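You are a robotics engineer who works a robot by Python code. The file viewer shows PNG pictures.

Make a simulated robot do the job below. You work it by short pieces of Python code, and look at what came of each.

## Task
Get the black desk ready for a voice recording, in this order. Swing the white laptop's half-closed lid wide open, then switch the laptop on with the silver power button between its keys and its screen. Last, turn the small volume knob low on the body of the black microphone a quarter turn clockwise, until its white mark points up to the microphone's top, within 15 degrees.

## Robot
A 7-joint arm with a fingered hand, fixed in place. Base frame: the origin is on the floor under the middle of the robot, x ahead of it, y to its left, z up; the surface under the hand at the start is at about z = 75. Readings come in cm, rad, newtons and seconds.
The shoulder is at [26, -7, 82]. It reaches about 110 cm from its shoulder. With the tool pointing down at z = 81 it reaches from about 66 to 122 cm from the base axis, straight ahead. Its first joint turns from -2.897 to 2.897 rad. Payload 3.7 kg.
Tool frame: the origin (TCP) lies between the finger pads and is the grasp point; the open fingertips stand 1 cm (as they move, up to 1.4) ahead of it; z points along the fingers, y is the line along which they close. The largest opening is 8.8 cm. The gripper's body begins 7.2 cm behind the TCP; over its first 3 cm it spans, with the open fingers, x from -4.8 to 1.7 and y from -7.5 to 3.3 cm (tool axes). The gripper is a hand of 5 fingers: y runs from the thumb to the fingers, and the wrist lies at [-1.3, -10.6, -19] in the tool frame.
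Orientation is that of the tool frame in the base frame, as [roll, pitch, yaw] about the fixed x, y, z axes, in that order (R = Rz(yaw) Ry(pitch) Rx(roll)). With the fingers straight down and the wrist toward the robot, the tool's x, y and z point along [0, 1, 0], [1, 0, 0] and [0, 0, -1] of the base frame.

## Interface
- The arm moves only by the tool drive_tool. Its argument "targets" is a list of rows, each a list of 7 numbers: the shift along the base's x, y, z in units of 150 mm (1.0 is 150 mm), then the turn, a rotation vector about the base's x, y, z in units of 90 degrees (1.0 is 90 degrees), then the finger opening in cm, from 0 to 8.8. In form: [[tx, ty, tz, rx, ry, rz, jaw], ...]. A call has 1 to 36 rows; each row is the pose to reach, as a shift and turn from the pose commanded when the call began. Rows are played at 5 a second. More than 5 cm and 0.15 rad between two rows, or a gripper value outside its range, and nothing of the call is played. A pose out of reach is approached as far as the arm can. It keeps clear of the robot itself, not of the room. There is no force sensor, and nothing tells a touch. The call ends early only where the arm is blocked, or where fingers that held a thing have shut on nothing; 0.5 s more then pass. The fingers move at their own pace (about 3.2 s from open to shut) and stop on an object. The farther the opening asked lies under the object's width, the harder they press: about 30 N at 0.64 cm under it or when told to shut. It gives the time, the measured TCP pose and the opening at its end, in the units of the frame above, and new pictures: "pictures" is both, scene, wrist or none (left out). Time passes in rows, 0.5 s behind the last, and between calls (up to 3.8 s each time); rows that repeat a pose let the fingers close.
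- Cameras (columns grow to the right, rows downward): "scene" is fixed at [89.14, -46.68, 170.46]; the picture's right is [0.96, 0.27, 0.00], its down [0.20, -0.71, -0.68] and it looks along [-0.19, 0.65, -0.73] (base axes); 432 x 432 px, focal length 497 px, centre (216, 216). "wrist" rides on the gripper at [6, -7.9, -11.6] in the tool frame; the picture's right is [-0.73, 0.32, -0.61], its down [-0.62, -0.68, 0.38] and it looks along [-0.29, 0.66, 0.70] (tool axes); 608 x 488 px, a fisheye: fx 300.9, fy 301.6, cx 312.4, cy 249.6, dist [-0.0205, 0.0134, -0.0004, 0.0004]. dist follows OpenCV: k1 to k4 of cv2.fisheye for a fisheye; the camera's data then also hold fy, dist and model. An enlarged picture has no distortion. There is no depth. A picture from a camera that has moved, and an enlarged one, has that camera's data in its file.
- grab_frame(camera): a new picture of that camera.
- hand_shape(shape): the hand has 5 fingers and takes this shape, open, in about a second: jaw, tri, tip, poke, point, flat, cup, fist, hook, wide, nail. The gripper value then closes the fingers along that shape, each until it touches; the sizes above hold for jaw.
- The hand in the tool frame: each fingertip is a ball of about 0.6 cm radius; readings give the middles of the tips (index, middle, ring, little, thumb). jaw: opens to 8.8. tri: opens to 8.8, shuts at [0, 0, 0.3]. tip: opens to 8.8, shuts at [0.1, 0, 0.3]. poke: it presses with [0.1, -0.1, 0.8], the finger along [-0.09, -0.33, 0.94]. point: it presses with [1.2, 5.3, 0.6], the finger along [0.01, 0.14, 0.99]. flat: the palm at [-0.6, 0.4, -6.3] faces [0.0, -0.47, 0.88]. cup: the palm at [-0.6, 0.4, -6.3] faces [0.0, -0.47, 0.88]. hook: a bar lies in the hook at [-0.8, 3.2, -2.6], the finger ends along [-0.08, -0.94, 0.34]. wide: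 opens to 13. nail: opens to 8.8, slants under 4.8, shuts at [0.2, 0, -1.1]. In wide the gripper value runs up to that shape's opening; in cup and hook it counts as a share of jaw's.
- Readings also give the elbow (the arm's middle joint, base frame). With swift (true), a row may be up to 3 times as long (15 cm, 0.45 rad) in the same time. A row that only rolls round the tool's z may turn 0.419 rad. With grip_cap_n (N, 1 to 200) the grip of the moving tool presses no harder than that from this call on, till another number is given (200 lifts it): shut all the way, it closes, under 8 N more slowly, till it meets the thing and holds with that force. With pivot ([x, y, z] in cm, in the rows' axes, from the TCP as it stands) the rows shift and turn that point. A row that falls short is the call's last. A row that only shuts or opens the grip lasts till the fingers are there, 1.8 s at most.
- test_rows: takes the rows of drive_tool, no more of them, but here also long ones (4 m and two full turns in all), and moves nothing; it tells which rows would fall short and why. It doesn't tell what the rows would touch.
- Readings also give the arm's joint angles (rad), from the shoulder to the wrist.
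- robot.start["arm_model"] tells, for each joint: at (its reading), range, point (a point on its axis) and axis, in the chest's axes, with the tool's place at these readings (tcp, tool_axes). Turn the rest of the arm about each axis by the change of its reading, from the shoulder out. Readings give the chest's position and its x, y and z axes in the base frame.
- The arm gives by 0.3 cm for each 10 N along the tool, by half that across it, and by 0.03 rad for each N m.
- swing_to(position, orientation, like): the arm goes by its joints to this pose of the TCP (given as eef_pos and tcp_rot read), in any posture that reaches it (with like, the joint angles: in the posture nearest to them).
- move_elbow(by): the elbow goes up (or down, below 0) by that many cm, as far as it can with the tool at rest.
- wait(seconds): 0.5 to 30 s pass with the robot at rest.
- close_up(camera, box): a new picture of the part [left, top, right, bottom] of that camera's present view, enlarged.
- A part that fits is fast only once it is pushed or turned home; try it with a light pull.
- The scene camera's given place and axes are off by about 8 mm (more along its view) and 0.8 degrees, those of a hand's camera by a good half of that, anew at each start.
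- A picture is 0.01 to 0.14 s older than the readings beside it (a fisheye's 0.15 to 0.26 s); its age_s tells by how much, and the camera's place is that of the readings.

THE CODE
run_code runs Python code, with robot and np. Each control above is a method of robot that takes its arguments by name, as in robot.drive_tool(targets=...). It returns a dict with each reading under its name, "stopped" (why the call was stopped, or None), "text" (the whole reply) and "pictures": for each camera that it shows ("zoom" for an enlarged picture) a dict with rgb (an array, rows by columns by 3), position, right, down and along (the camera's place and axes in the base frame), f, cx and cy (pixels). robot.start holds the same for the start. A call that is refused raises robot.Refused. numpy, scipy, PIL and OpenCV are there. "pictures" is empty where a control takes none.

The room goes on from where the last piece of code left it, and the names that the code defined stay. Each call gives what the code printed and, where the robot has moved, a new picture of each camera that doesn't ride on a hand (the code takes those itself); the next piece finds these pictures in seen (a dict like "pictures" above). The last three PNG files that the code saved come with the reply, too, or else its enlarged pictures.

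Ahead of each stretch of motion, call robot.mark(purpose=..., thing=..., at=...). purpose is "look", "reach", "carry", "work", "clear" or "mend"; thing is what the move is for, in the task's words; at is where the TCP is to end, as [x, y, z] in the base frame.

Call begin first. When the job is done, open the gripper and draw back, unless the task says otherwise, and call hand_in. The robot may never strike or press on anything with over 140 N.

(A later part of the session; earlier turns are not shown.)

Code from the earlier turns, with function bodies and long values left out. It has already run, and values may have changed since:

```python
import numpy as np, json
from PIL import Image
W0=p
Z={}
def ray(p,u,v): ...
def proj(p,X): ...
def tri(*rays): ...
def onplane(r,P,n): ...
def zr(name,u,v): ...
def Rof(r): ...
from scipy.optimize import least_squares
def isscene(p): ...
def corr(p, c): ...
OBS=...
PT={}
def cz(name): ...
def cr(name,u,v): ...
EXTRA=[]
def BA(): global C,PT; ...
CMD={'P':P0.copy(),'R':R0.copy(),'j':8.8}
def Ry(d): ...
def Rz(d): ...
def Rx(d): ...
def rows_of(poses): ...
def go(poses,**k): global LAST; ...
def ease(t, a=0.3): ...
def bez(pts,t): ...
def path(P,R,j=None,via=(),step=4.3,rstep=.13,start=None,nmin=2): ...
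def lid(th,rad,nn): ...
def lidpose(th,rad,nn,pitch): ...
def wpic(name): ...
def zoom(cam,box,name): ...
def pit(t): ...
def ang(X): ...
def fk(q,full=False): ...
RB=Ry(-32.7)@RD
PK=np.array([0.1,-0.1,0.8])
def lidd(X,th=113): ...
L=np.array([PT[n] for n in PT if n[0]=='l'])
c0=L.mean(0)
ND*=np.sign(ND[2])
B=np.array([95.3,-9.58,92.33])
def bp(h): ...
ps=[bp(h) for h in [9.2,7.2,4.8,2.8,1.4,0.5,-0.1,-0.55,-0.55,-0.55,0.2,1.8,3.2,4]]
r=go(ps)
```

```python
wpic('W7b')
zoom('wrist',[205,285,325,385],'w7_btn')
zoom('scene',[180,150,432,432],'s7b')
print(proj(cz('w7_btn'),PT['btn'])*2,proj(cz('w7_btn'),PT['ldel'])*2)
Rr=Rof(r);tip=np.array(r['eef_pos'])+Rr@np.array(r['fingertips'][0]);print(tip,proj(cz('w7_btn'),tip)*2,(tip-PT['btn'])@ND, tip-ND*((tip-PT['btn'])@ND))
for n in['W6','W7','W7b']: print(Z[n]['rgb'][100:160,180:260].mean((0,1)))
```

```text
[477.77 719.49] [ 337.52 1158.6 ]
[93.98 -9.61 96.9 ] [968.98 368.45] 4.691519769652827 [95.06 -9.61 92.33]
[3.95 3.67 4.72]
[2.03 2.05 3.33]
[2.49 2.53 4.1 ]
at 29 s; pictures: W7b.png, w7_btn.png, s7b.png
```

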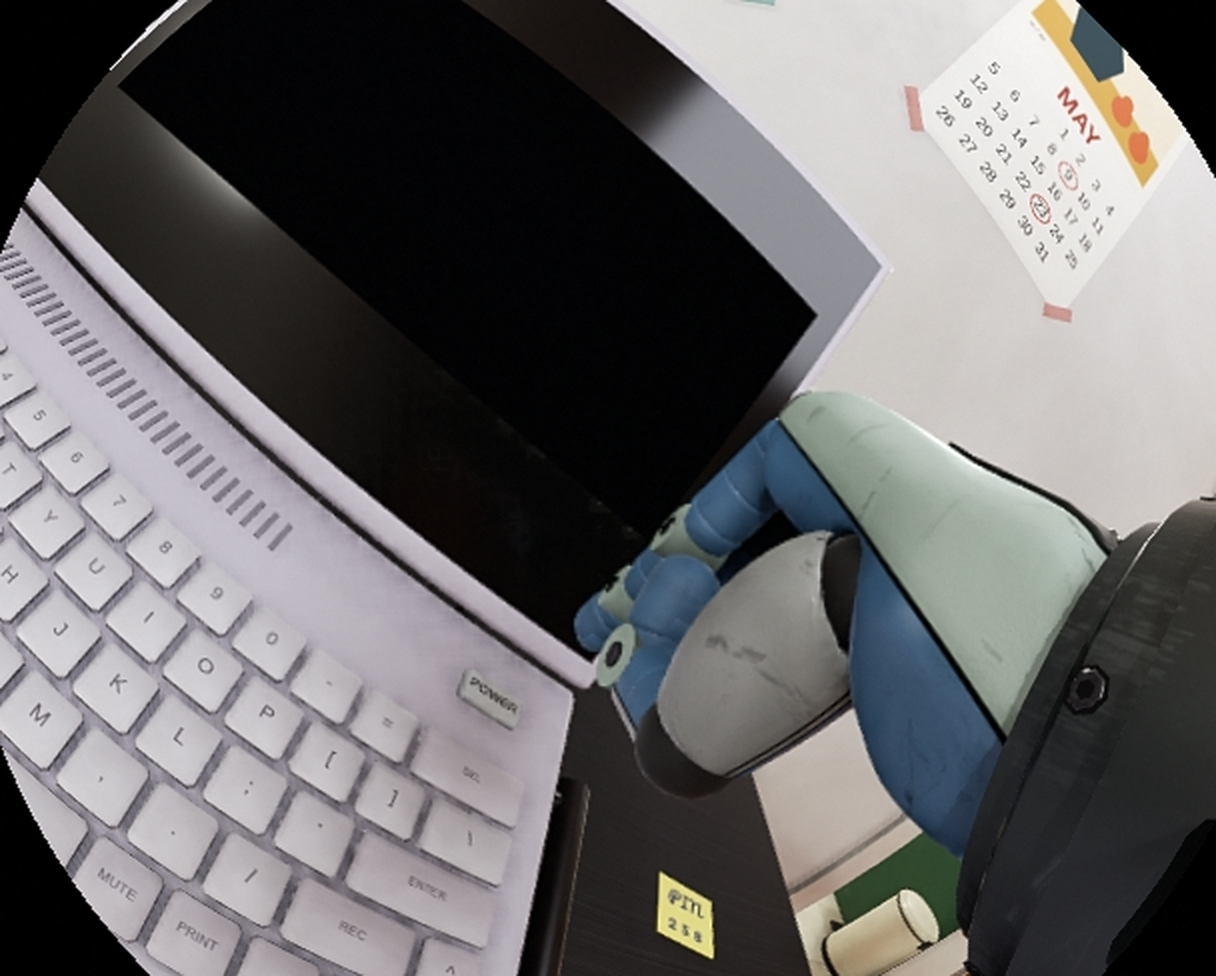

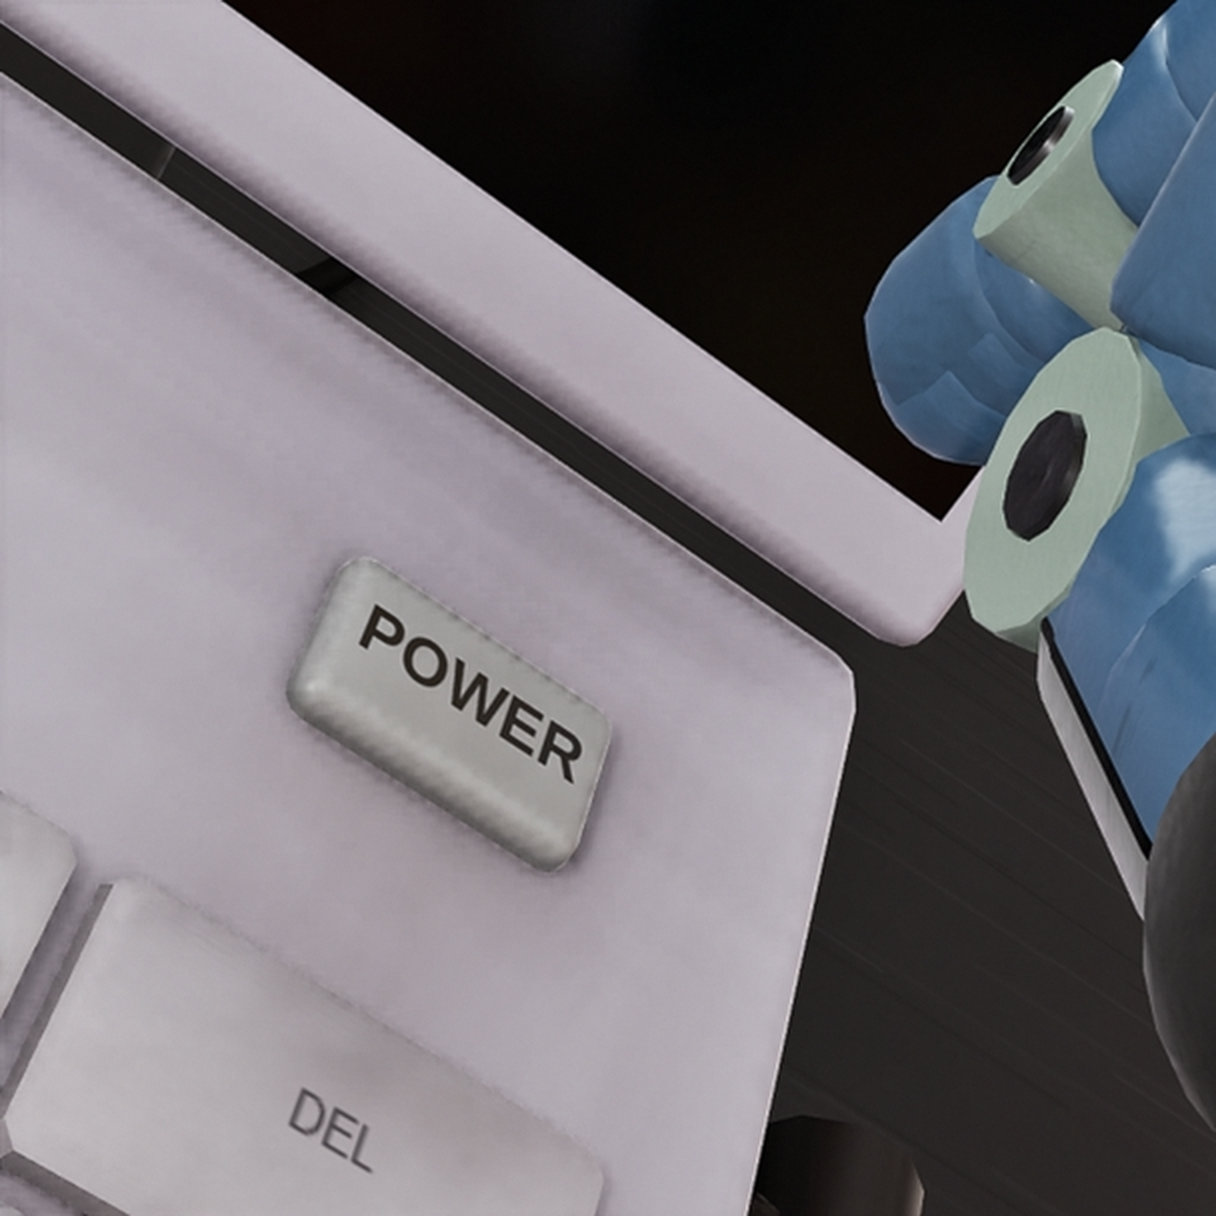

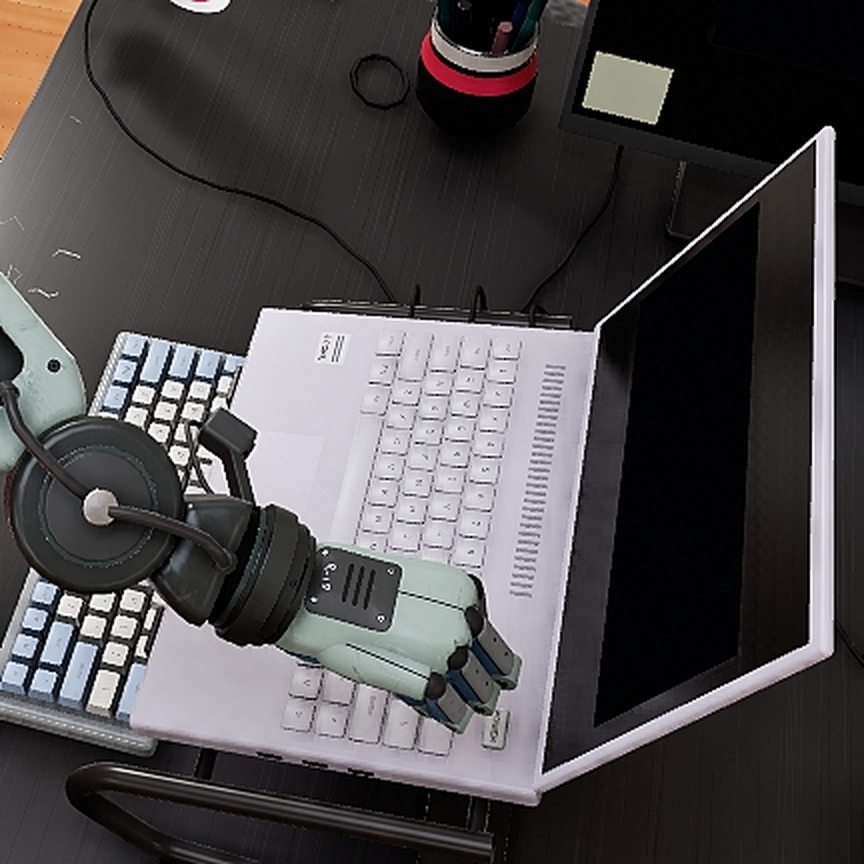

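```python
r=robot.wait(seconds=3);print(r['text'])
wpic('W7c')
zoom('wrist',[205,285,325,385],'w7c_btn')
print(proj(cz('w7c_btn'),PT['btn'])*2,proj(cz('w7c_btn'),PT['ldel'])*2)
Rr=Rof(r);tip=np.array(r['eef_pos'])+Rr@np.array(r['fingertips'][0]);print(tip,proj(cz('w7c_btn'),tip)*2,(tip-PT['btn'])@ND, tip-ND*((tip-PT['btn'])@ND))
print(np.array(r['eef_pos'])-CMD['P'])
```

```text
t: 31.8
eef_pos: [93.89, -9.85, 97.01]
tcp_rot: [2.569, -0.001, 1.569]
width: 0.0
shape: poke
fingertips: [[0.23, 0.01, 0.15], [-0.87, -0.31, -3.92], [-2.08, -0.59, -4.59], [-3.09, -0.71, -5.11], [0.52, -0.26, -3.36]]
joint angles: [-0.876, 0.351, -1.154, 1.993, -0.874, -0.447, 1.051]
elbow: [40.29, 4.15, 125.27]
chest position: [26.12, 0.02, 81.82]
chest axes: [[1.0, 0.0, -0.0011], [0.0, 1.0, 0.0001], [0.0011, -0.0001, 1.0]]
[477.47 717.78] [ 337.46 1156.76]
[93.98 -9.62 96.89] [968.7  368.17] 4.682170951136266 [95.05 -9.62 92.33]
[-0.15 -0.17  0.06]
at 32 s; pictures: scene, W7c.png, w7c_btn.png
```

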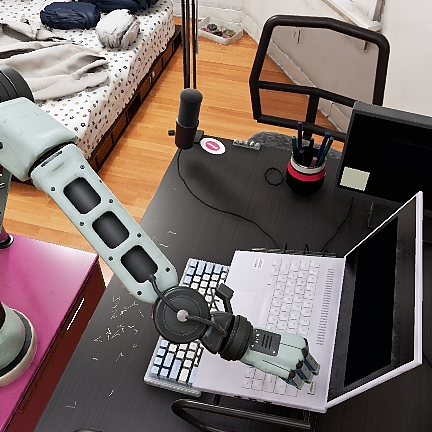

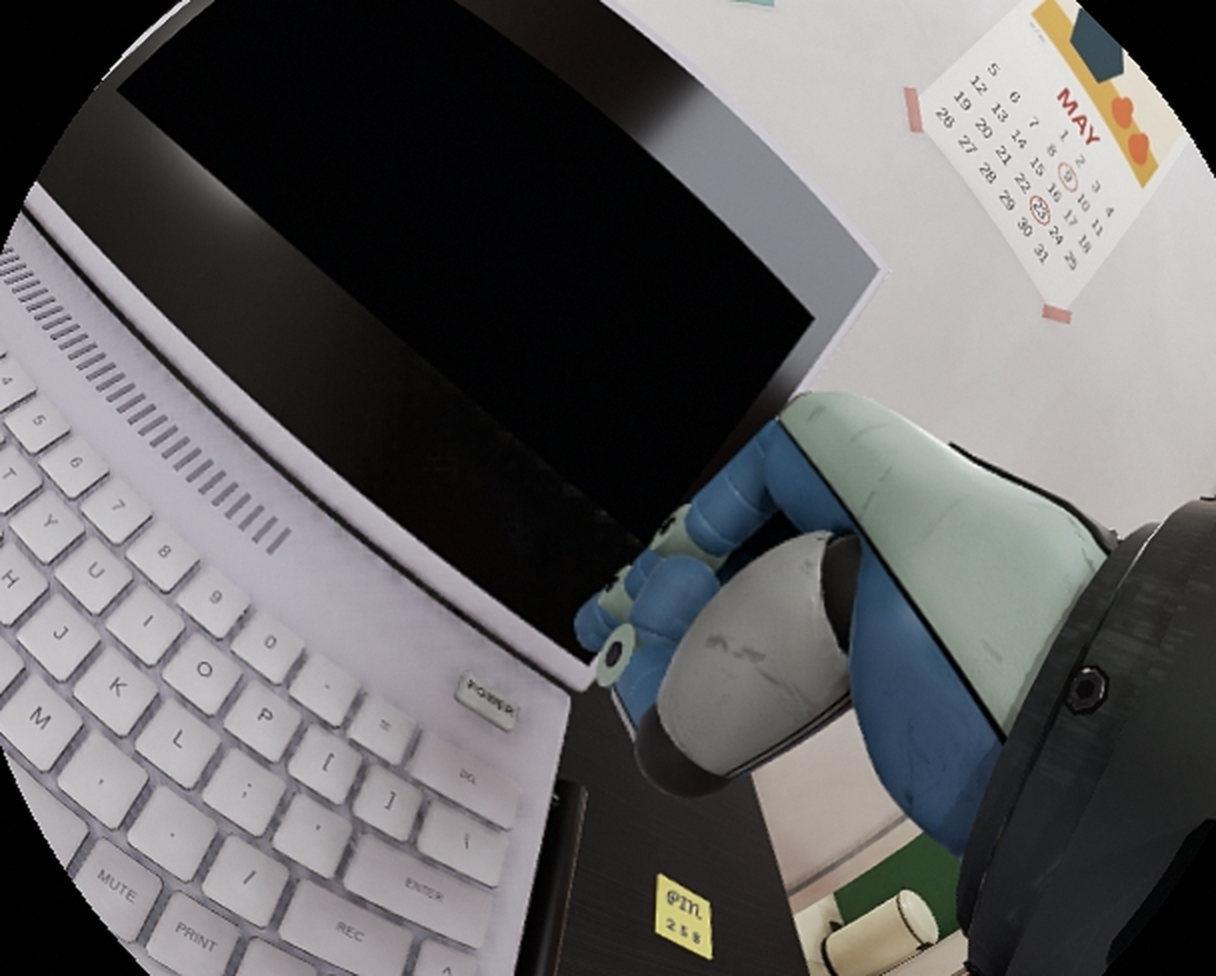

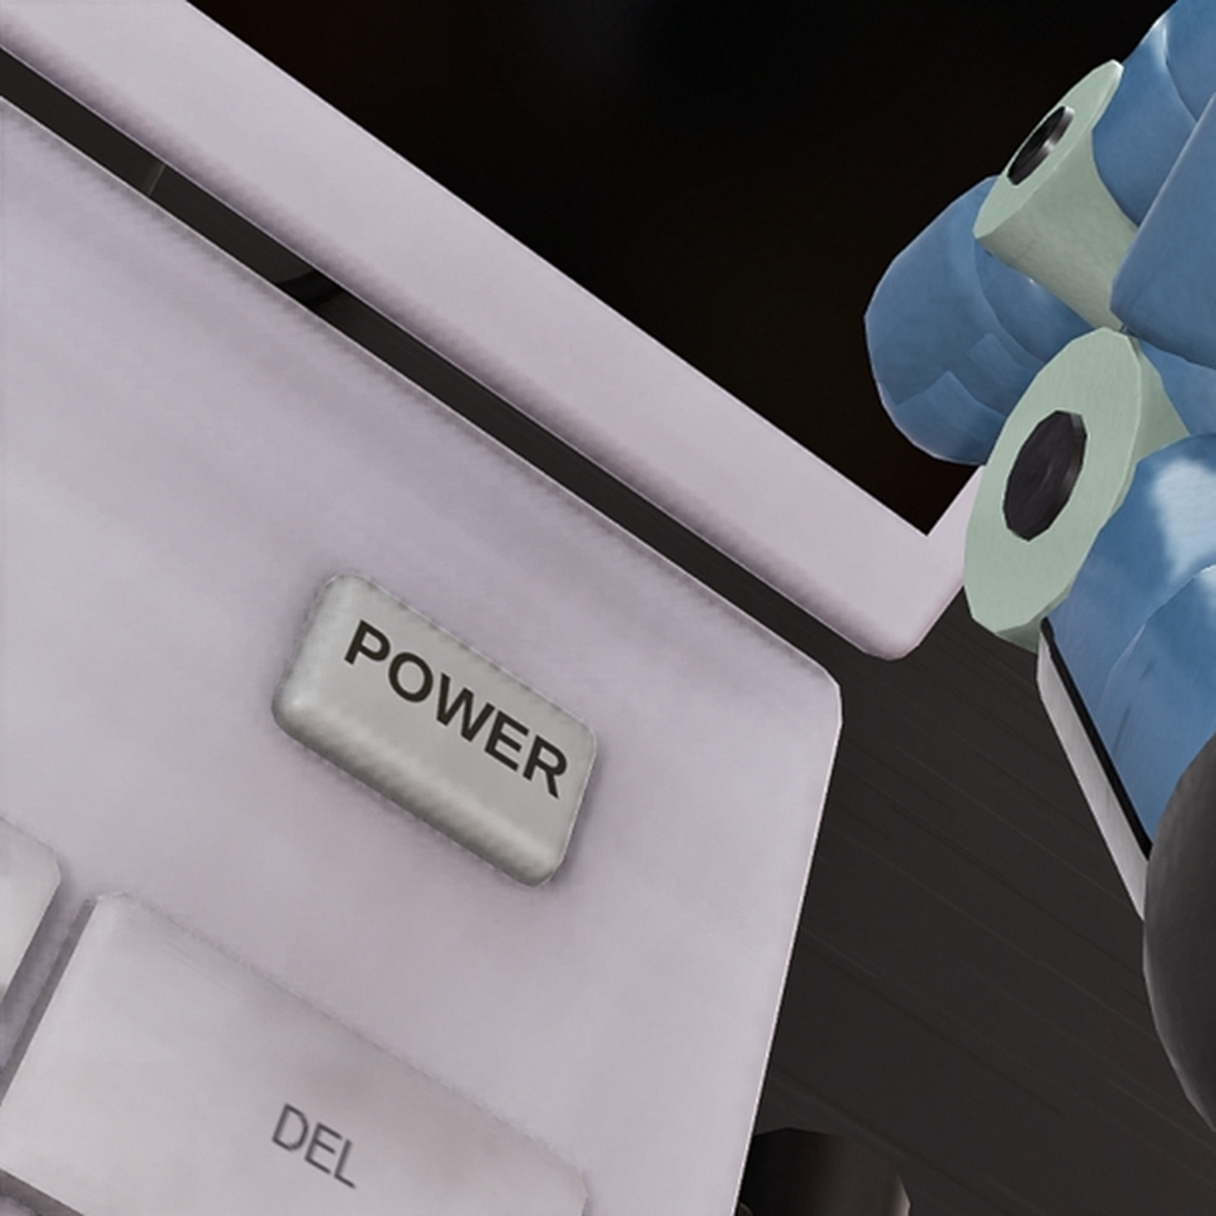

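```python
B=np.array([95.42,-9.52,92.36])
ps=[bp(h) for h in [3.2,1.7,0.5,-0.2,-0.65,-0.95]]
robot.mark(purpose='mend',thing='the silver power button',at=[float(v) for v in ps[-1][0]])
r=go(ps)
wpic('W8')
zoom('wrist',[240,265,350,365],'w8_btn')
Rr=Rof(r);tip=np.array(r['eef_pos'])+Rr@np.array(r['fingertips'][0]);print(tip,proj(cz('w8_btn'),tip)*2,(tip-PT['btn'])@ND, tip-ND*((tip-PT['btn'])@ND))
zoom('scene',[180,150,432,432],'s8')
```

```text
t: 33.3
eef_pos: [95.2, -9.6, 92.3]
tcp_rot: [2.567, -0.001, 1.569]
width: 0.0
shape: poke
fingertips: [[0.23, 0.01, 0.15], [-0.87, -0.31, -3.92], [-2.08, -0.59, -4.59], [-3.09, -0.71, -5.11], [0.52, -0.26, -3.36]]
joint angles: [-0.831, 0.476, -1.145, 2.018, -0.761, -0.567, 1.018]
elbow: [44.28, 7.32, 122.51]
joints allow a turn about the tool's z of: [3.84, -5.76]
chest position: [26.12, 0.02, 81.82]
chest axes: [[1.0, 0.0, -0.0011], [0.0, 1.0, 0.0001], [0.0011, -0.0001, 1.0]]
err [-0.09  0.02  0.14] [ 0.06 -0.22 -0.1 ]
[95.29 -9.37 92.18] [629.97 561.41] -0.20232344345227435 [95.24 -9.37 92.38]
at 33 s; pictures: scene, W8.png, w8_btn.png, s8.png
```

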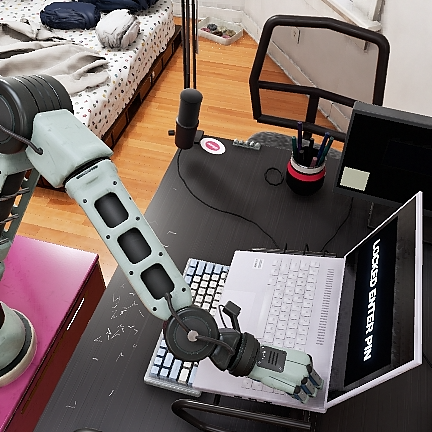

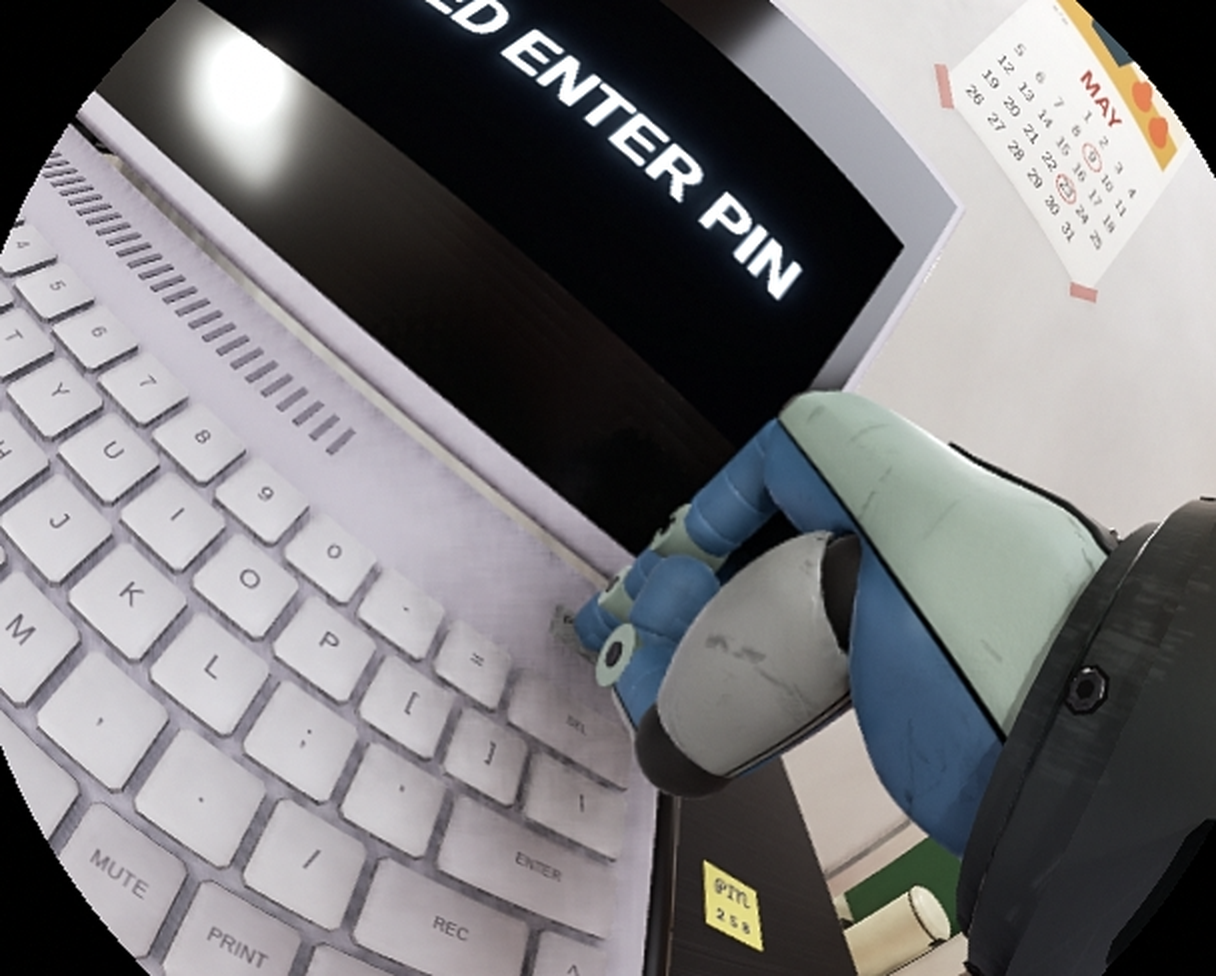

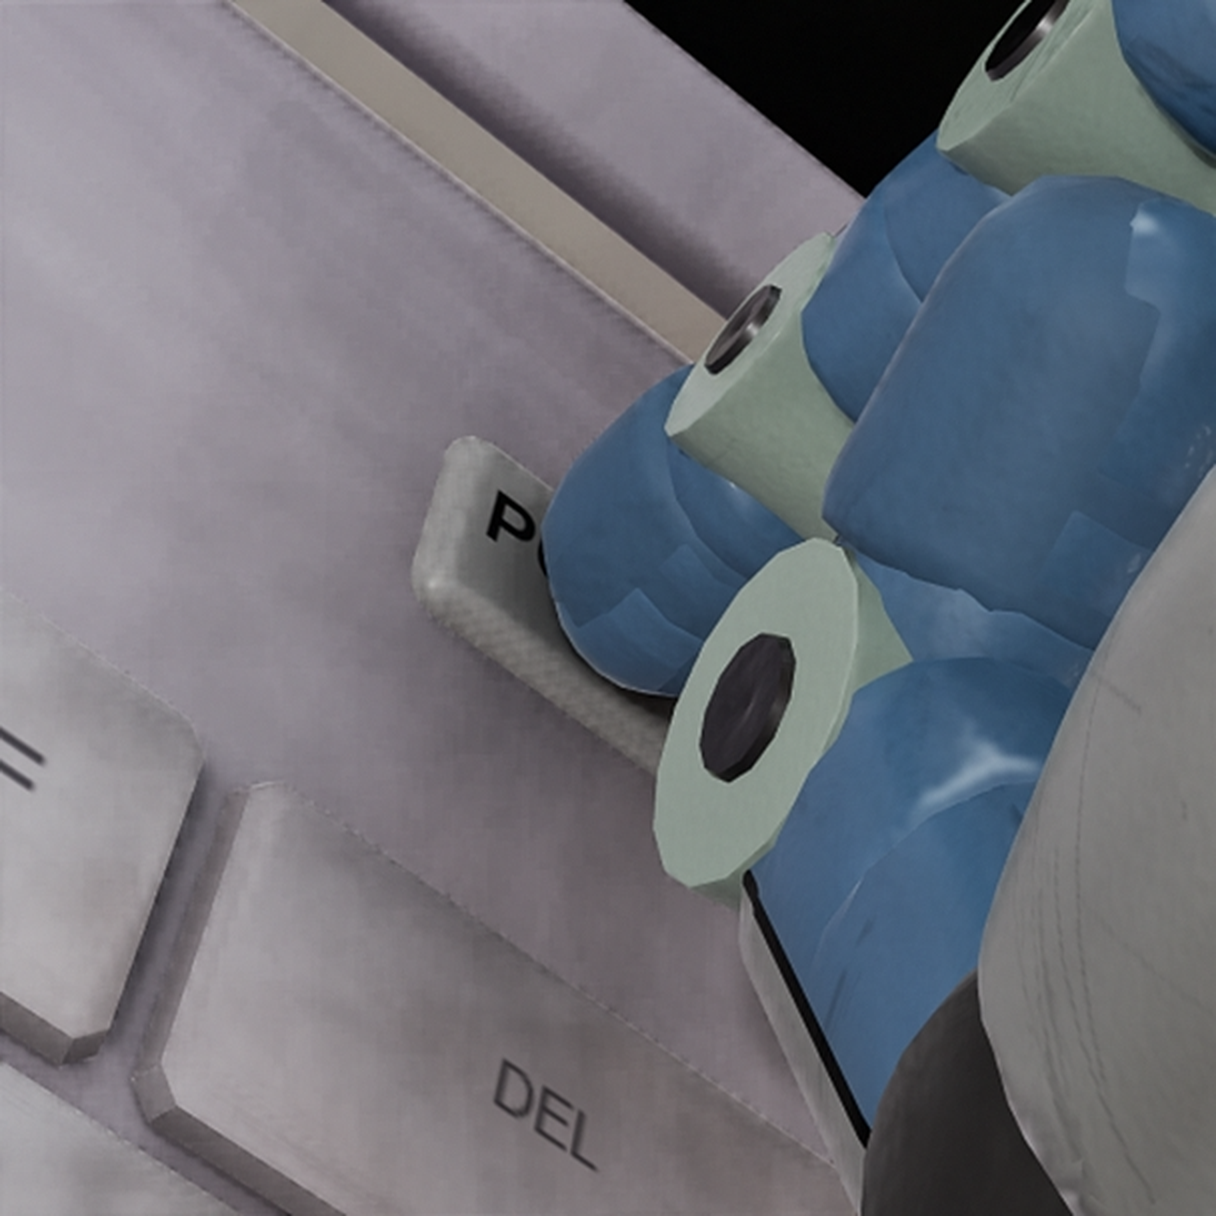

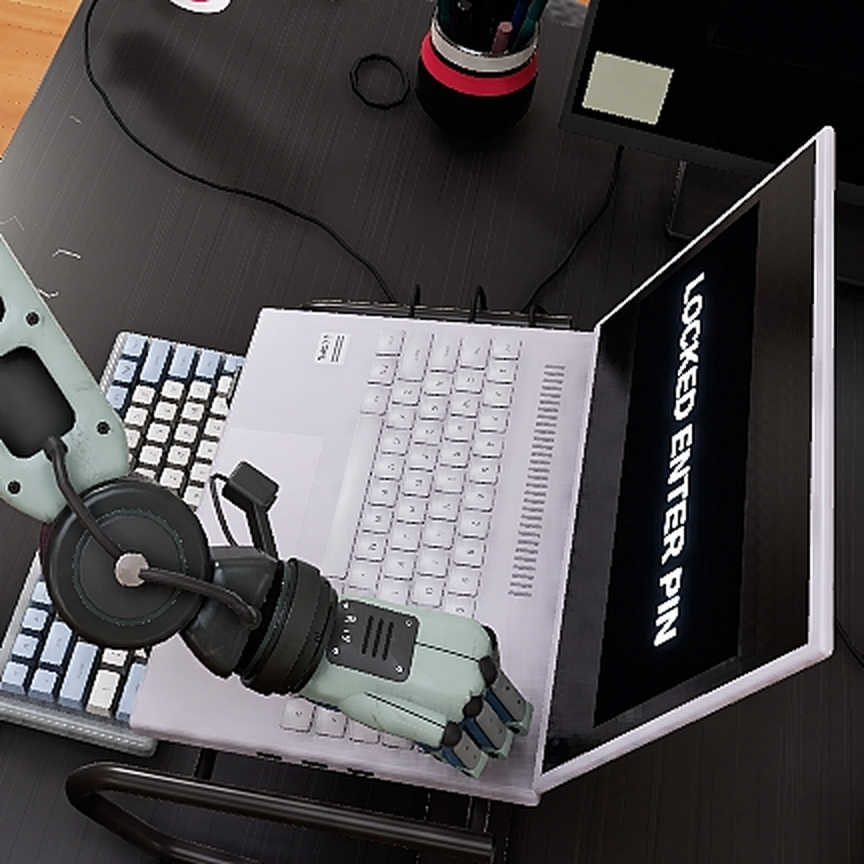

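```python
tip8=tip.copy()
OBS['ldel'].append(('w8_btn',548,1115));OBS['leq'].append(('W8',477,660));OBS['lJ'].append(('W8',59,520))
OBS['ldel'].append(('w7c_btn',316,1146));OBS['btn'].append(('w7c_btn',459,709))
EXTRA.append(lambda P:[((tip8-P['btn'])@ND-.42)/.12])
BA();print(PT['btn'],PT['ldel'],(tip8-PT['btn'])@ND)
print('knob end',tri(cr('wz_mic',502,880),cr('sz_mic',144,570)))
print('knob base',tri(cr('wz_mic',545,830),cr('sz_mic',214,570)))
print('mic top',tri(cr('wz_mic',605,490),cr('sz_mic',393,178)))
print('mic ring',tri(cr('wz_mic',620,680),cr('sz_mic',352,445)))
zoom('scene',[158,112,202,156],'sz_knob')
im=Image.fromarray(Z['wz_mic']['rgb']).crop((200,370,340,480)).resize((1120,880),Image.LANCZOS)
Image.fromarray((255*(np.array(im)/255.)**.6).astype('uint8')).save('wk.png')
```

```text
kP wz_kb 0.13
kP sz_lap 0.18
tL s2 0.12
known sz_hand 0.31
known sz_hand 0.35
known sz_hand 0.15
known wz1 0.04
known wz1 0.2
known wz1 0.19
known W0 0.42
known s1_hand 0.14
known s1_hand 0.3
known s1_hand 0.03
cost 30.40636177180375 scene [0.48 0.36 2.18] [-0.53  0.28  0.1 ] wrist [ 0.24 -0.42 -0.2 ] [ 0.35 -0.23  0.42] desk 75.08258263770047
[95.3  -9.5  92.01] [92.46 -9.62 91.31] 0.16542875889784847
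knob end (array([48.03, 54.98, 83.68]), [0.018144378583681325, 0.018144378583699886])
knob base (array([49.56, 55.63, 83.46]), [0.12102965374458043, 0.12102965374457687])
mic top (array([54.68, 56.21, 95.75]), [0.01776516304031734, 0.017765163040304198])
mic ring (array([53.04, 56.33, 87.45]), [0.2534153418192913, 0.2534153418192822])
at 33 s; pictures: sz_knob.png, wk.png
```

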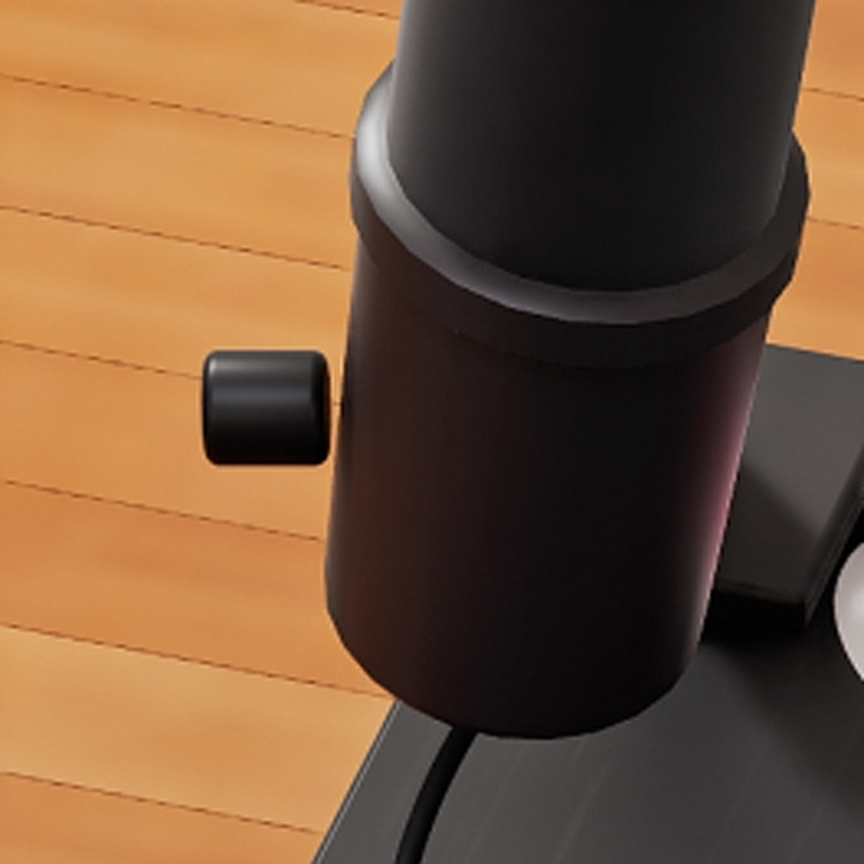

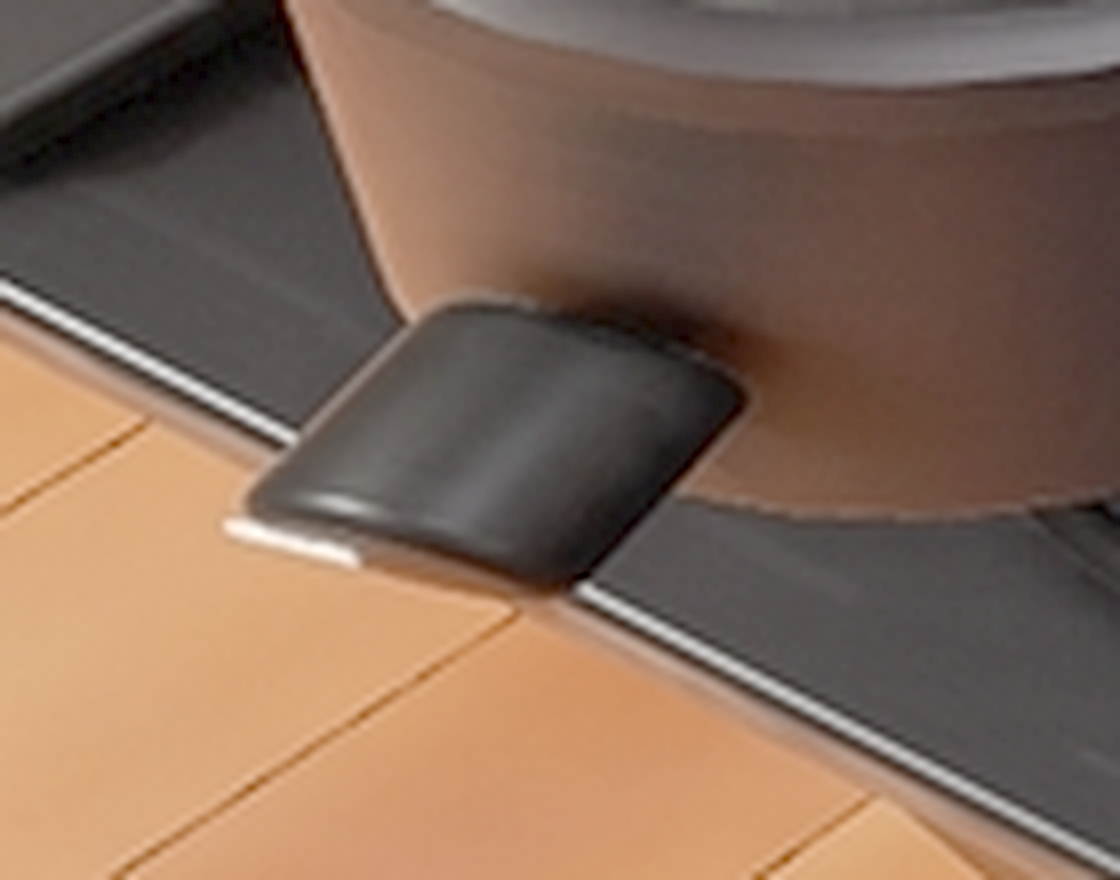

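```python
def unit(v): v=np.array(v,float);return v/np.linalg.norm(v)
def fitcyl(rays,P,a,rad):
    a=unit(a);e1=unit(np.cross(a,[.3,.5,.2]));e2=np.cross(a,e1)
    def f(x):
        p=P+x[0]*e1+x[1]*e2;aa=unit(a+x[2]*e1+x[3]*e2)
        return [abs((p-o)@unit(np.cross(d,aa)))-x[4] for o,d in rays]
    q=least_squares(f,[0,0,0,0,rad]);x=q.x
    return P+x[0]*e1+x[1]*e2,unit(a+x[2]*e1+x[3]*e2),x[4],np.round(q.fun,3)
wk=lambda u,v: cr('wz_mic',(200+u/8)*2,(370+v/8)*2)
kr=[wk(255,490),wk(435,310),wk(585,578),wk(745,410)]+[cr('sz_knob',*p) for p in[(215,352),(318,351),(215,464),(320,464)]]
print(fitcyl(kr,np.array([48.03,54.98,83.68]),[-.93,-.33,.15],.8))
mr=[cr('sz_mic',*p) for p in[(272,230),(250,385),(497,260),(470,440)]]+[cr('wz_mic',*p) for p in[(441,565),(459,660),(789,565),(784,660)]]
print(fitcyl(mr,np.array([54.68,56.21,95.75]),[.19,0,.98],2.8))
# pink cabinet top / robot base
for z in (60,66,70): print(z,[onplane(cr('S0',u*2/3,v*2/3),[0,0,z],np.array([0,0,1.])) for u,v in[(296,765)]],onplane(cr('W0',238,815),[0,0,z],np.array([0,0,1.])))
print(tri(cr('S0',296*2/3,765*2/3),cr('W0',245,853)),tri(cr('S0',296*2/3,765*2/3),cr('W0',238,815)))
print('clamp',onplane(cr('wz_mic',383,782),[0,0,75.5],np.array([0,0,1.])),onplane(cr('wz_mic',165,663),[0,0,75.5],np.array([0,0,1.])),'desk corner',onplane(cr('wz_mic',187,703),[0,0,75],np.array([0,0,1.])))
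zoom('wrist',[0,150,150,488],'w8_l')
zoom('scene',[0,100,200,300],'s8_l')
```

```text
(array([48.01, 55.02, 83.66]), array([-0.97, -0.26, -0.02]), np.float64(0.7698678613886428), array([ 0.,  0.,  0.,  0., -0.,  0., -0.,  0.]))
(array([54.76, 55.94, 95.73]), array([ 0.17, -0.05,  0.98]), np.float64(2.72358007028276), array([-0.04,  0.03, -0.04,  0.03, -0.02,  0.04, -0.01,  0.03]))
60 [array([35.81, 27.03, 60.  ])] [39.6  28.99 60.  ]
66 [array([38.76, 23.03, 66.  ])] [39.97 29.35 66.  ]
70 [array([40.73, 20.37, 70.  ])] [40.22 29.59 70.  ]
(array([36.19, 26.26, 61.08]), [0.15081545111458552, 0.15081545111458758]) (array([37.77, 27.91, 60.12]), [2.121381268914725, 2.1213812689147207])
clamp [49.36 62.36 75.5 ] [49.48 68.15 75.5 ] desk corner [48.91 67.16 75.  ]
at 33 s; pictures: w8_l.png, s8_l.png
```

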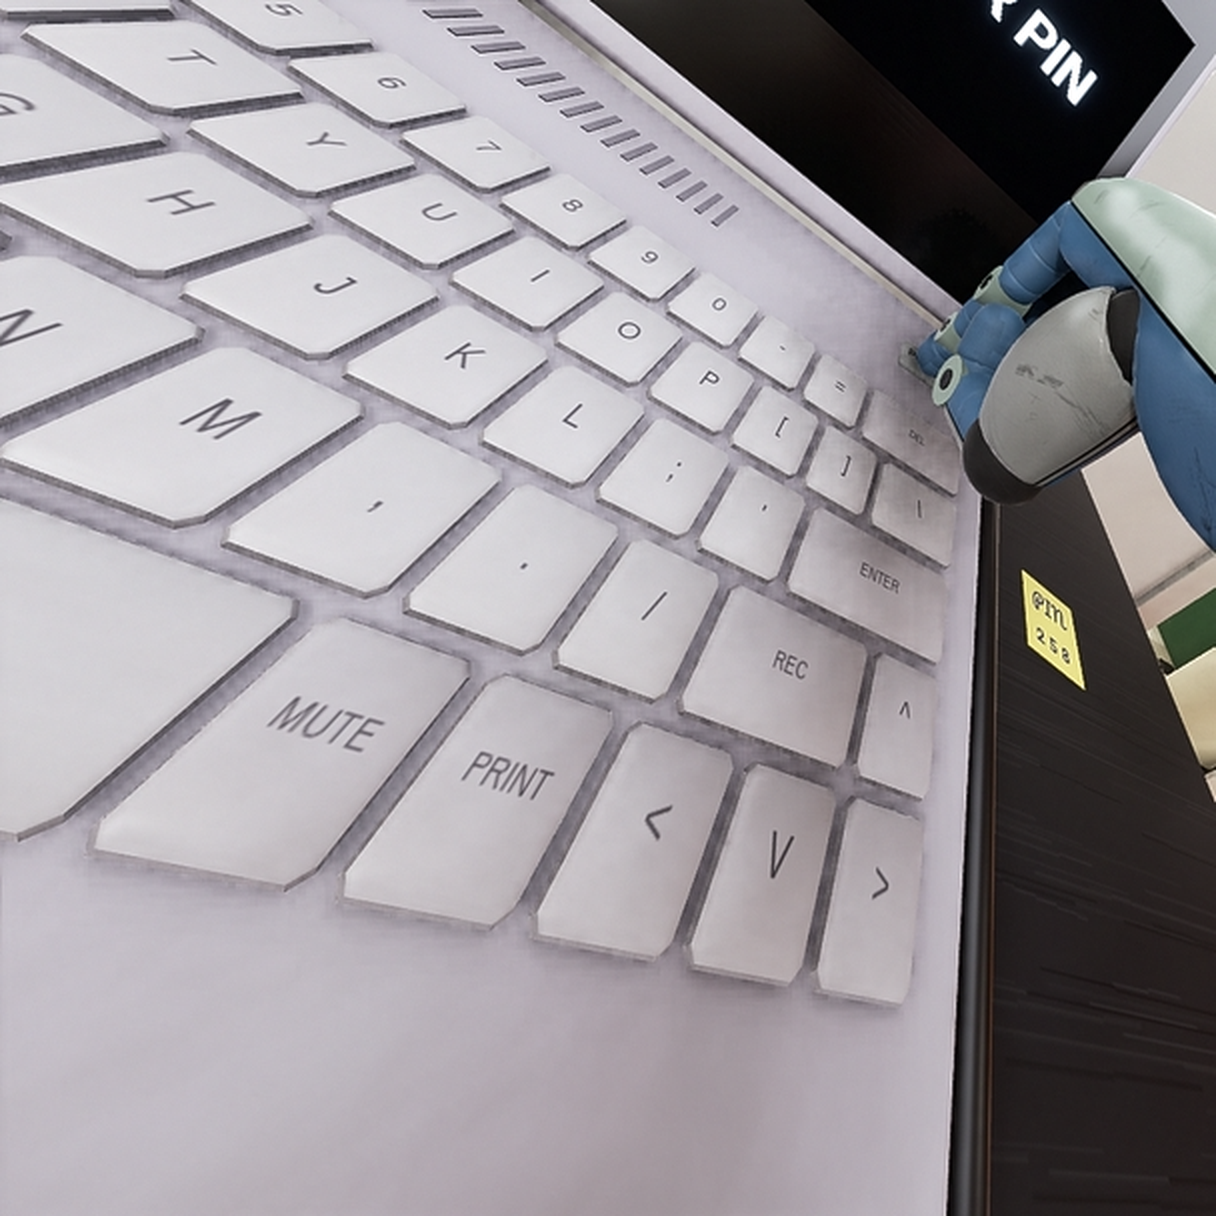

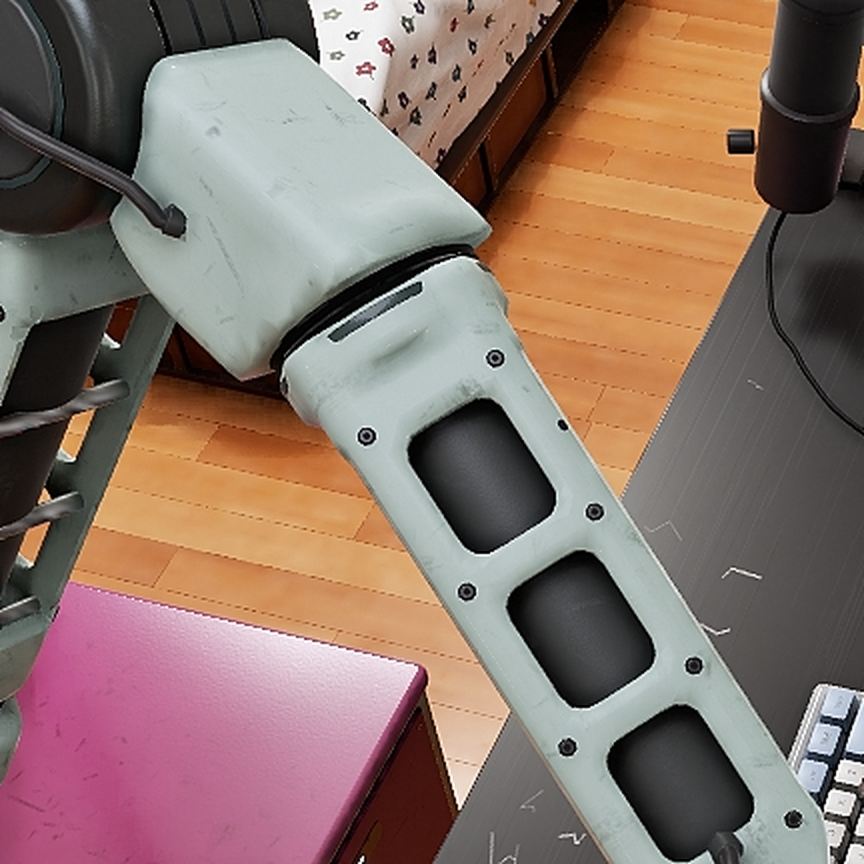

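```python
zoom('scene',[0,170,90,270],'s_cab')
def plane(im,a,b):
    o,d1=cr(im,*a);_,d2=cr(im,*b);return o,unit(np.cross(d1,d2))
for nm,wa,wb in [('A',(235,635),(0,505)),('B',(320,560),(0,355)),('C',(430,590),(150,322))]:
    o,n=plane('wz_mic',wa,wb)
    for sa,sb in [((433,760),(413,0)),((516,760),(502,0)),((461,640),(457,0))]:
        print(nm,sa,onplane(cr('sz_boom',*sa),o,n),onplane(cr('sz_boom',*sb),o,n))
print(onplane(cr('S0',6,480),[0,0,61],np.array([0,0,1.])))
print('bed',[onplane(cr('S0',u*2/3,v*2/3),[0,0,z],np.array([0,0,1.])) for u,v,z in[(248,585,0),(545,120,0),(230,420,45)]])
Image.fromarray(W0['rgb']).crop((0,100,150,330)).resize((750,1150),Image.LANCZOS).save('w0c.png')
```

```text
A (433, 760) [49.43 66.52 90.78] [ 47.56  73.4  112.01]
A (516, 760) [49.94 73.4  86.52] [ 47.96  80.55 108.96]
A (461, 640) [49.29 70.17 92.92] [ 47.75  76.84 110.54]
B (433, 760) [51.13 61.75 94.1 ] [ 49.34  68.32 114.43]
B (516, 760) [51.9  67.51 90.6 ] [ 50.01  74.3  111.92]
B (461, 640) [51.1  64.95 96.34] [ 49.67  71.21 113.22]
C (433, 760) [51.99 59.34 95.78] [ 51.8   61.32 117.76]
C (516, 760) [53.14 63.75 93.19] [ 52.88  65.56 116.06]
C (461, 640) [52.37 61.28 98.75] [ 52.32  63.38 116.93]
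[ 8.3  24.01 61.  ]
bed [array([-16.24,  98.15,   0.  ]), array([-16.92, 250.84,   0.  ]), array([-3.65, 86.78, 45.  ])]
at 33 s; pictures: s_cab.png, w0c.png
```

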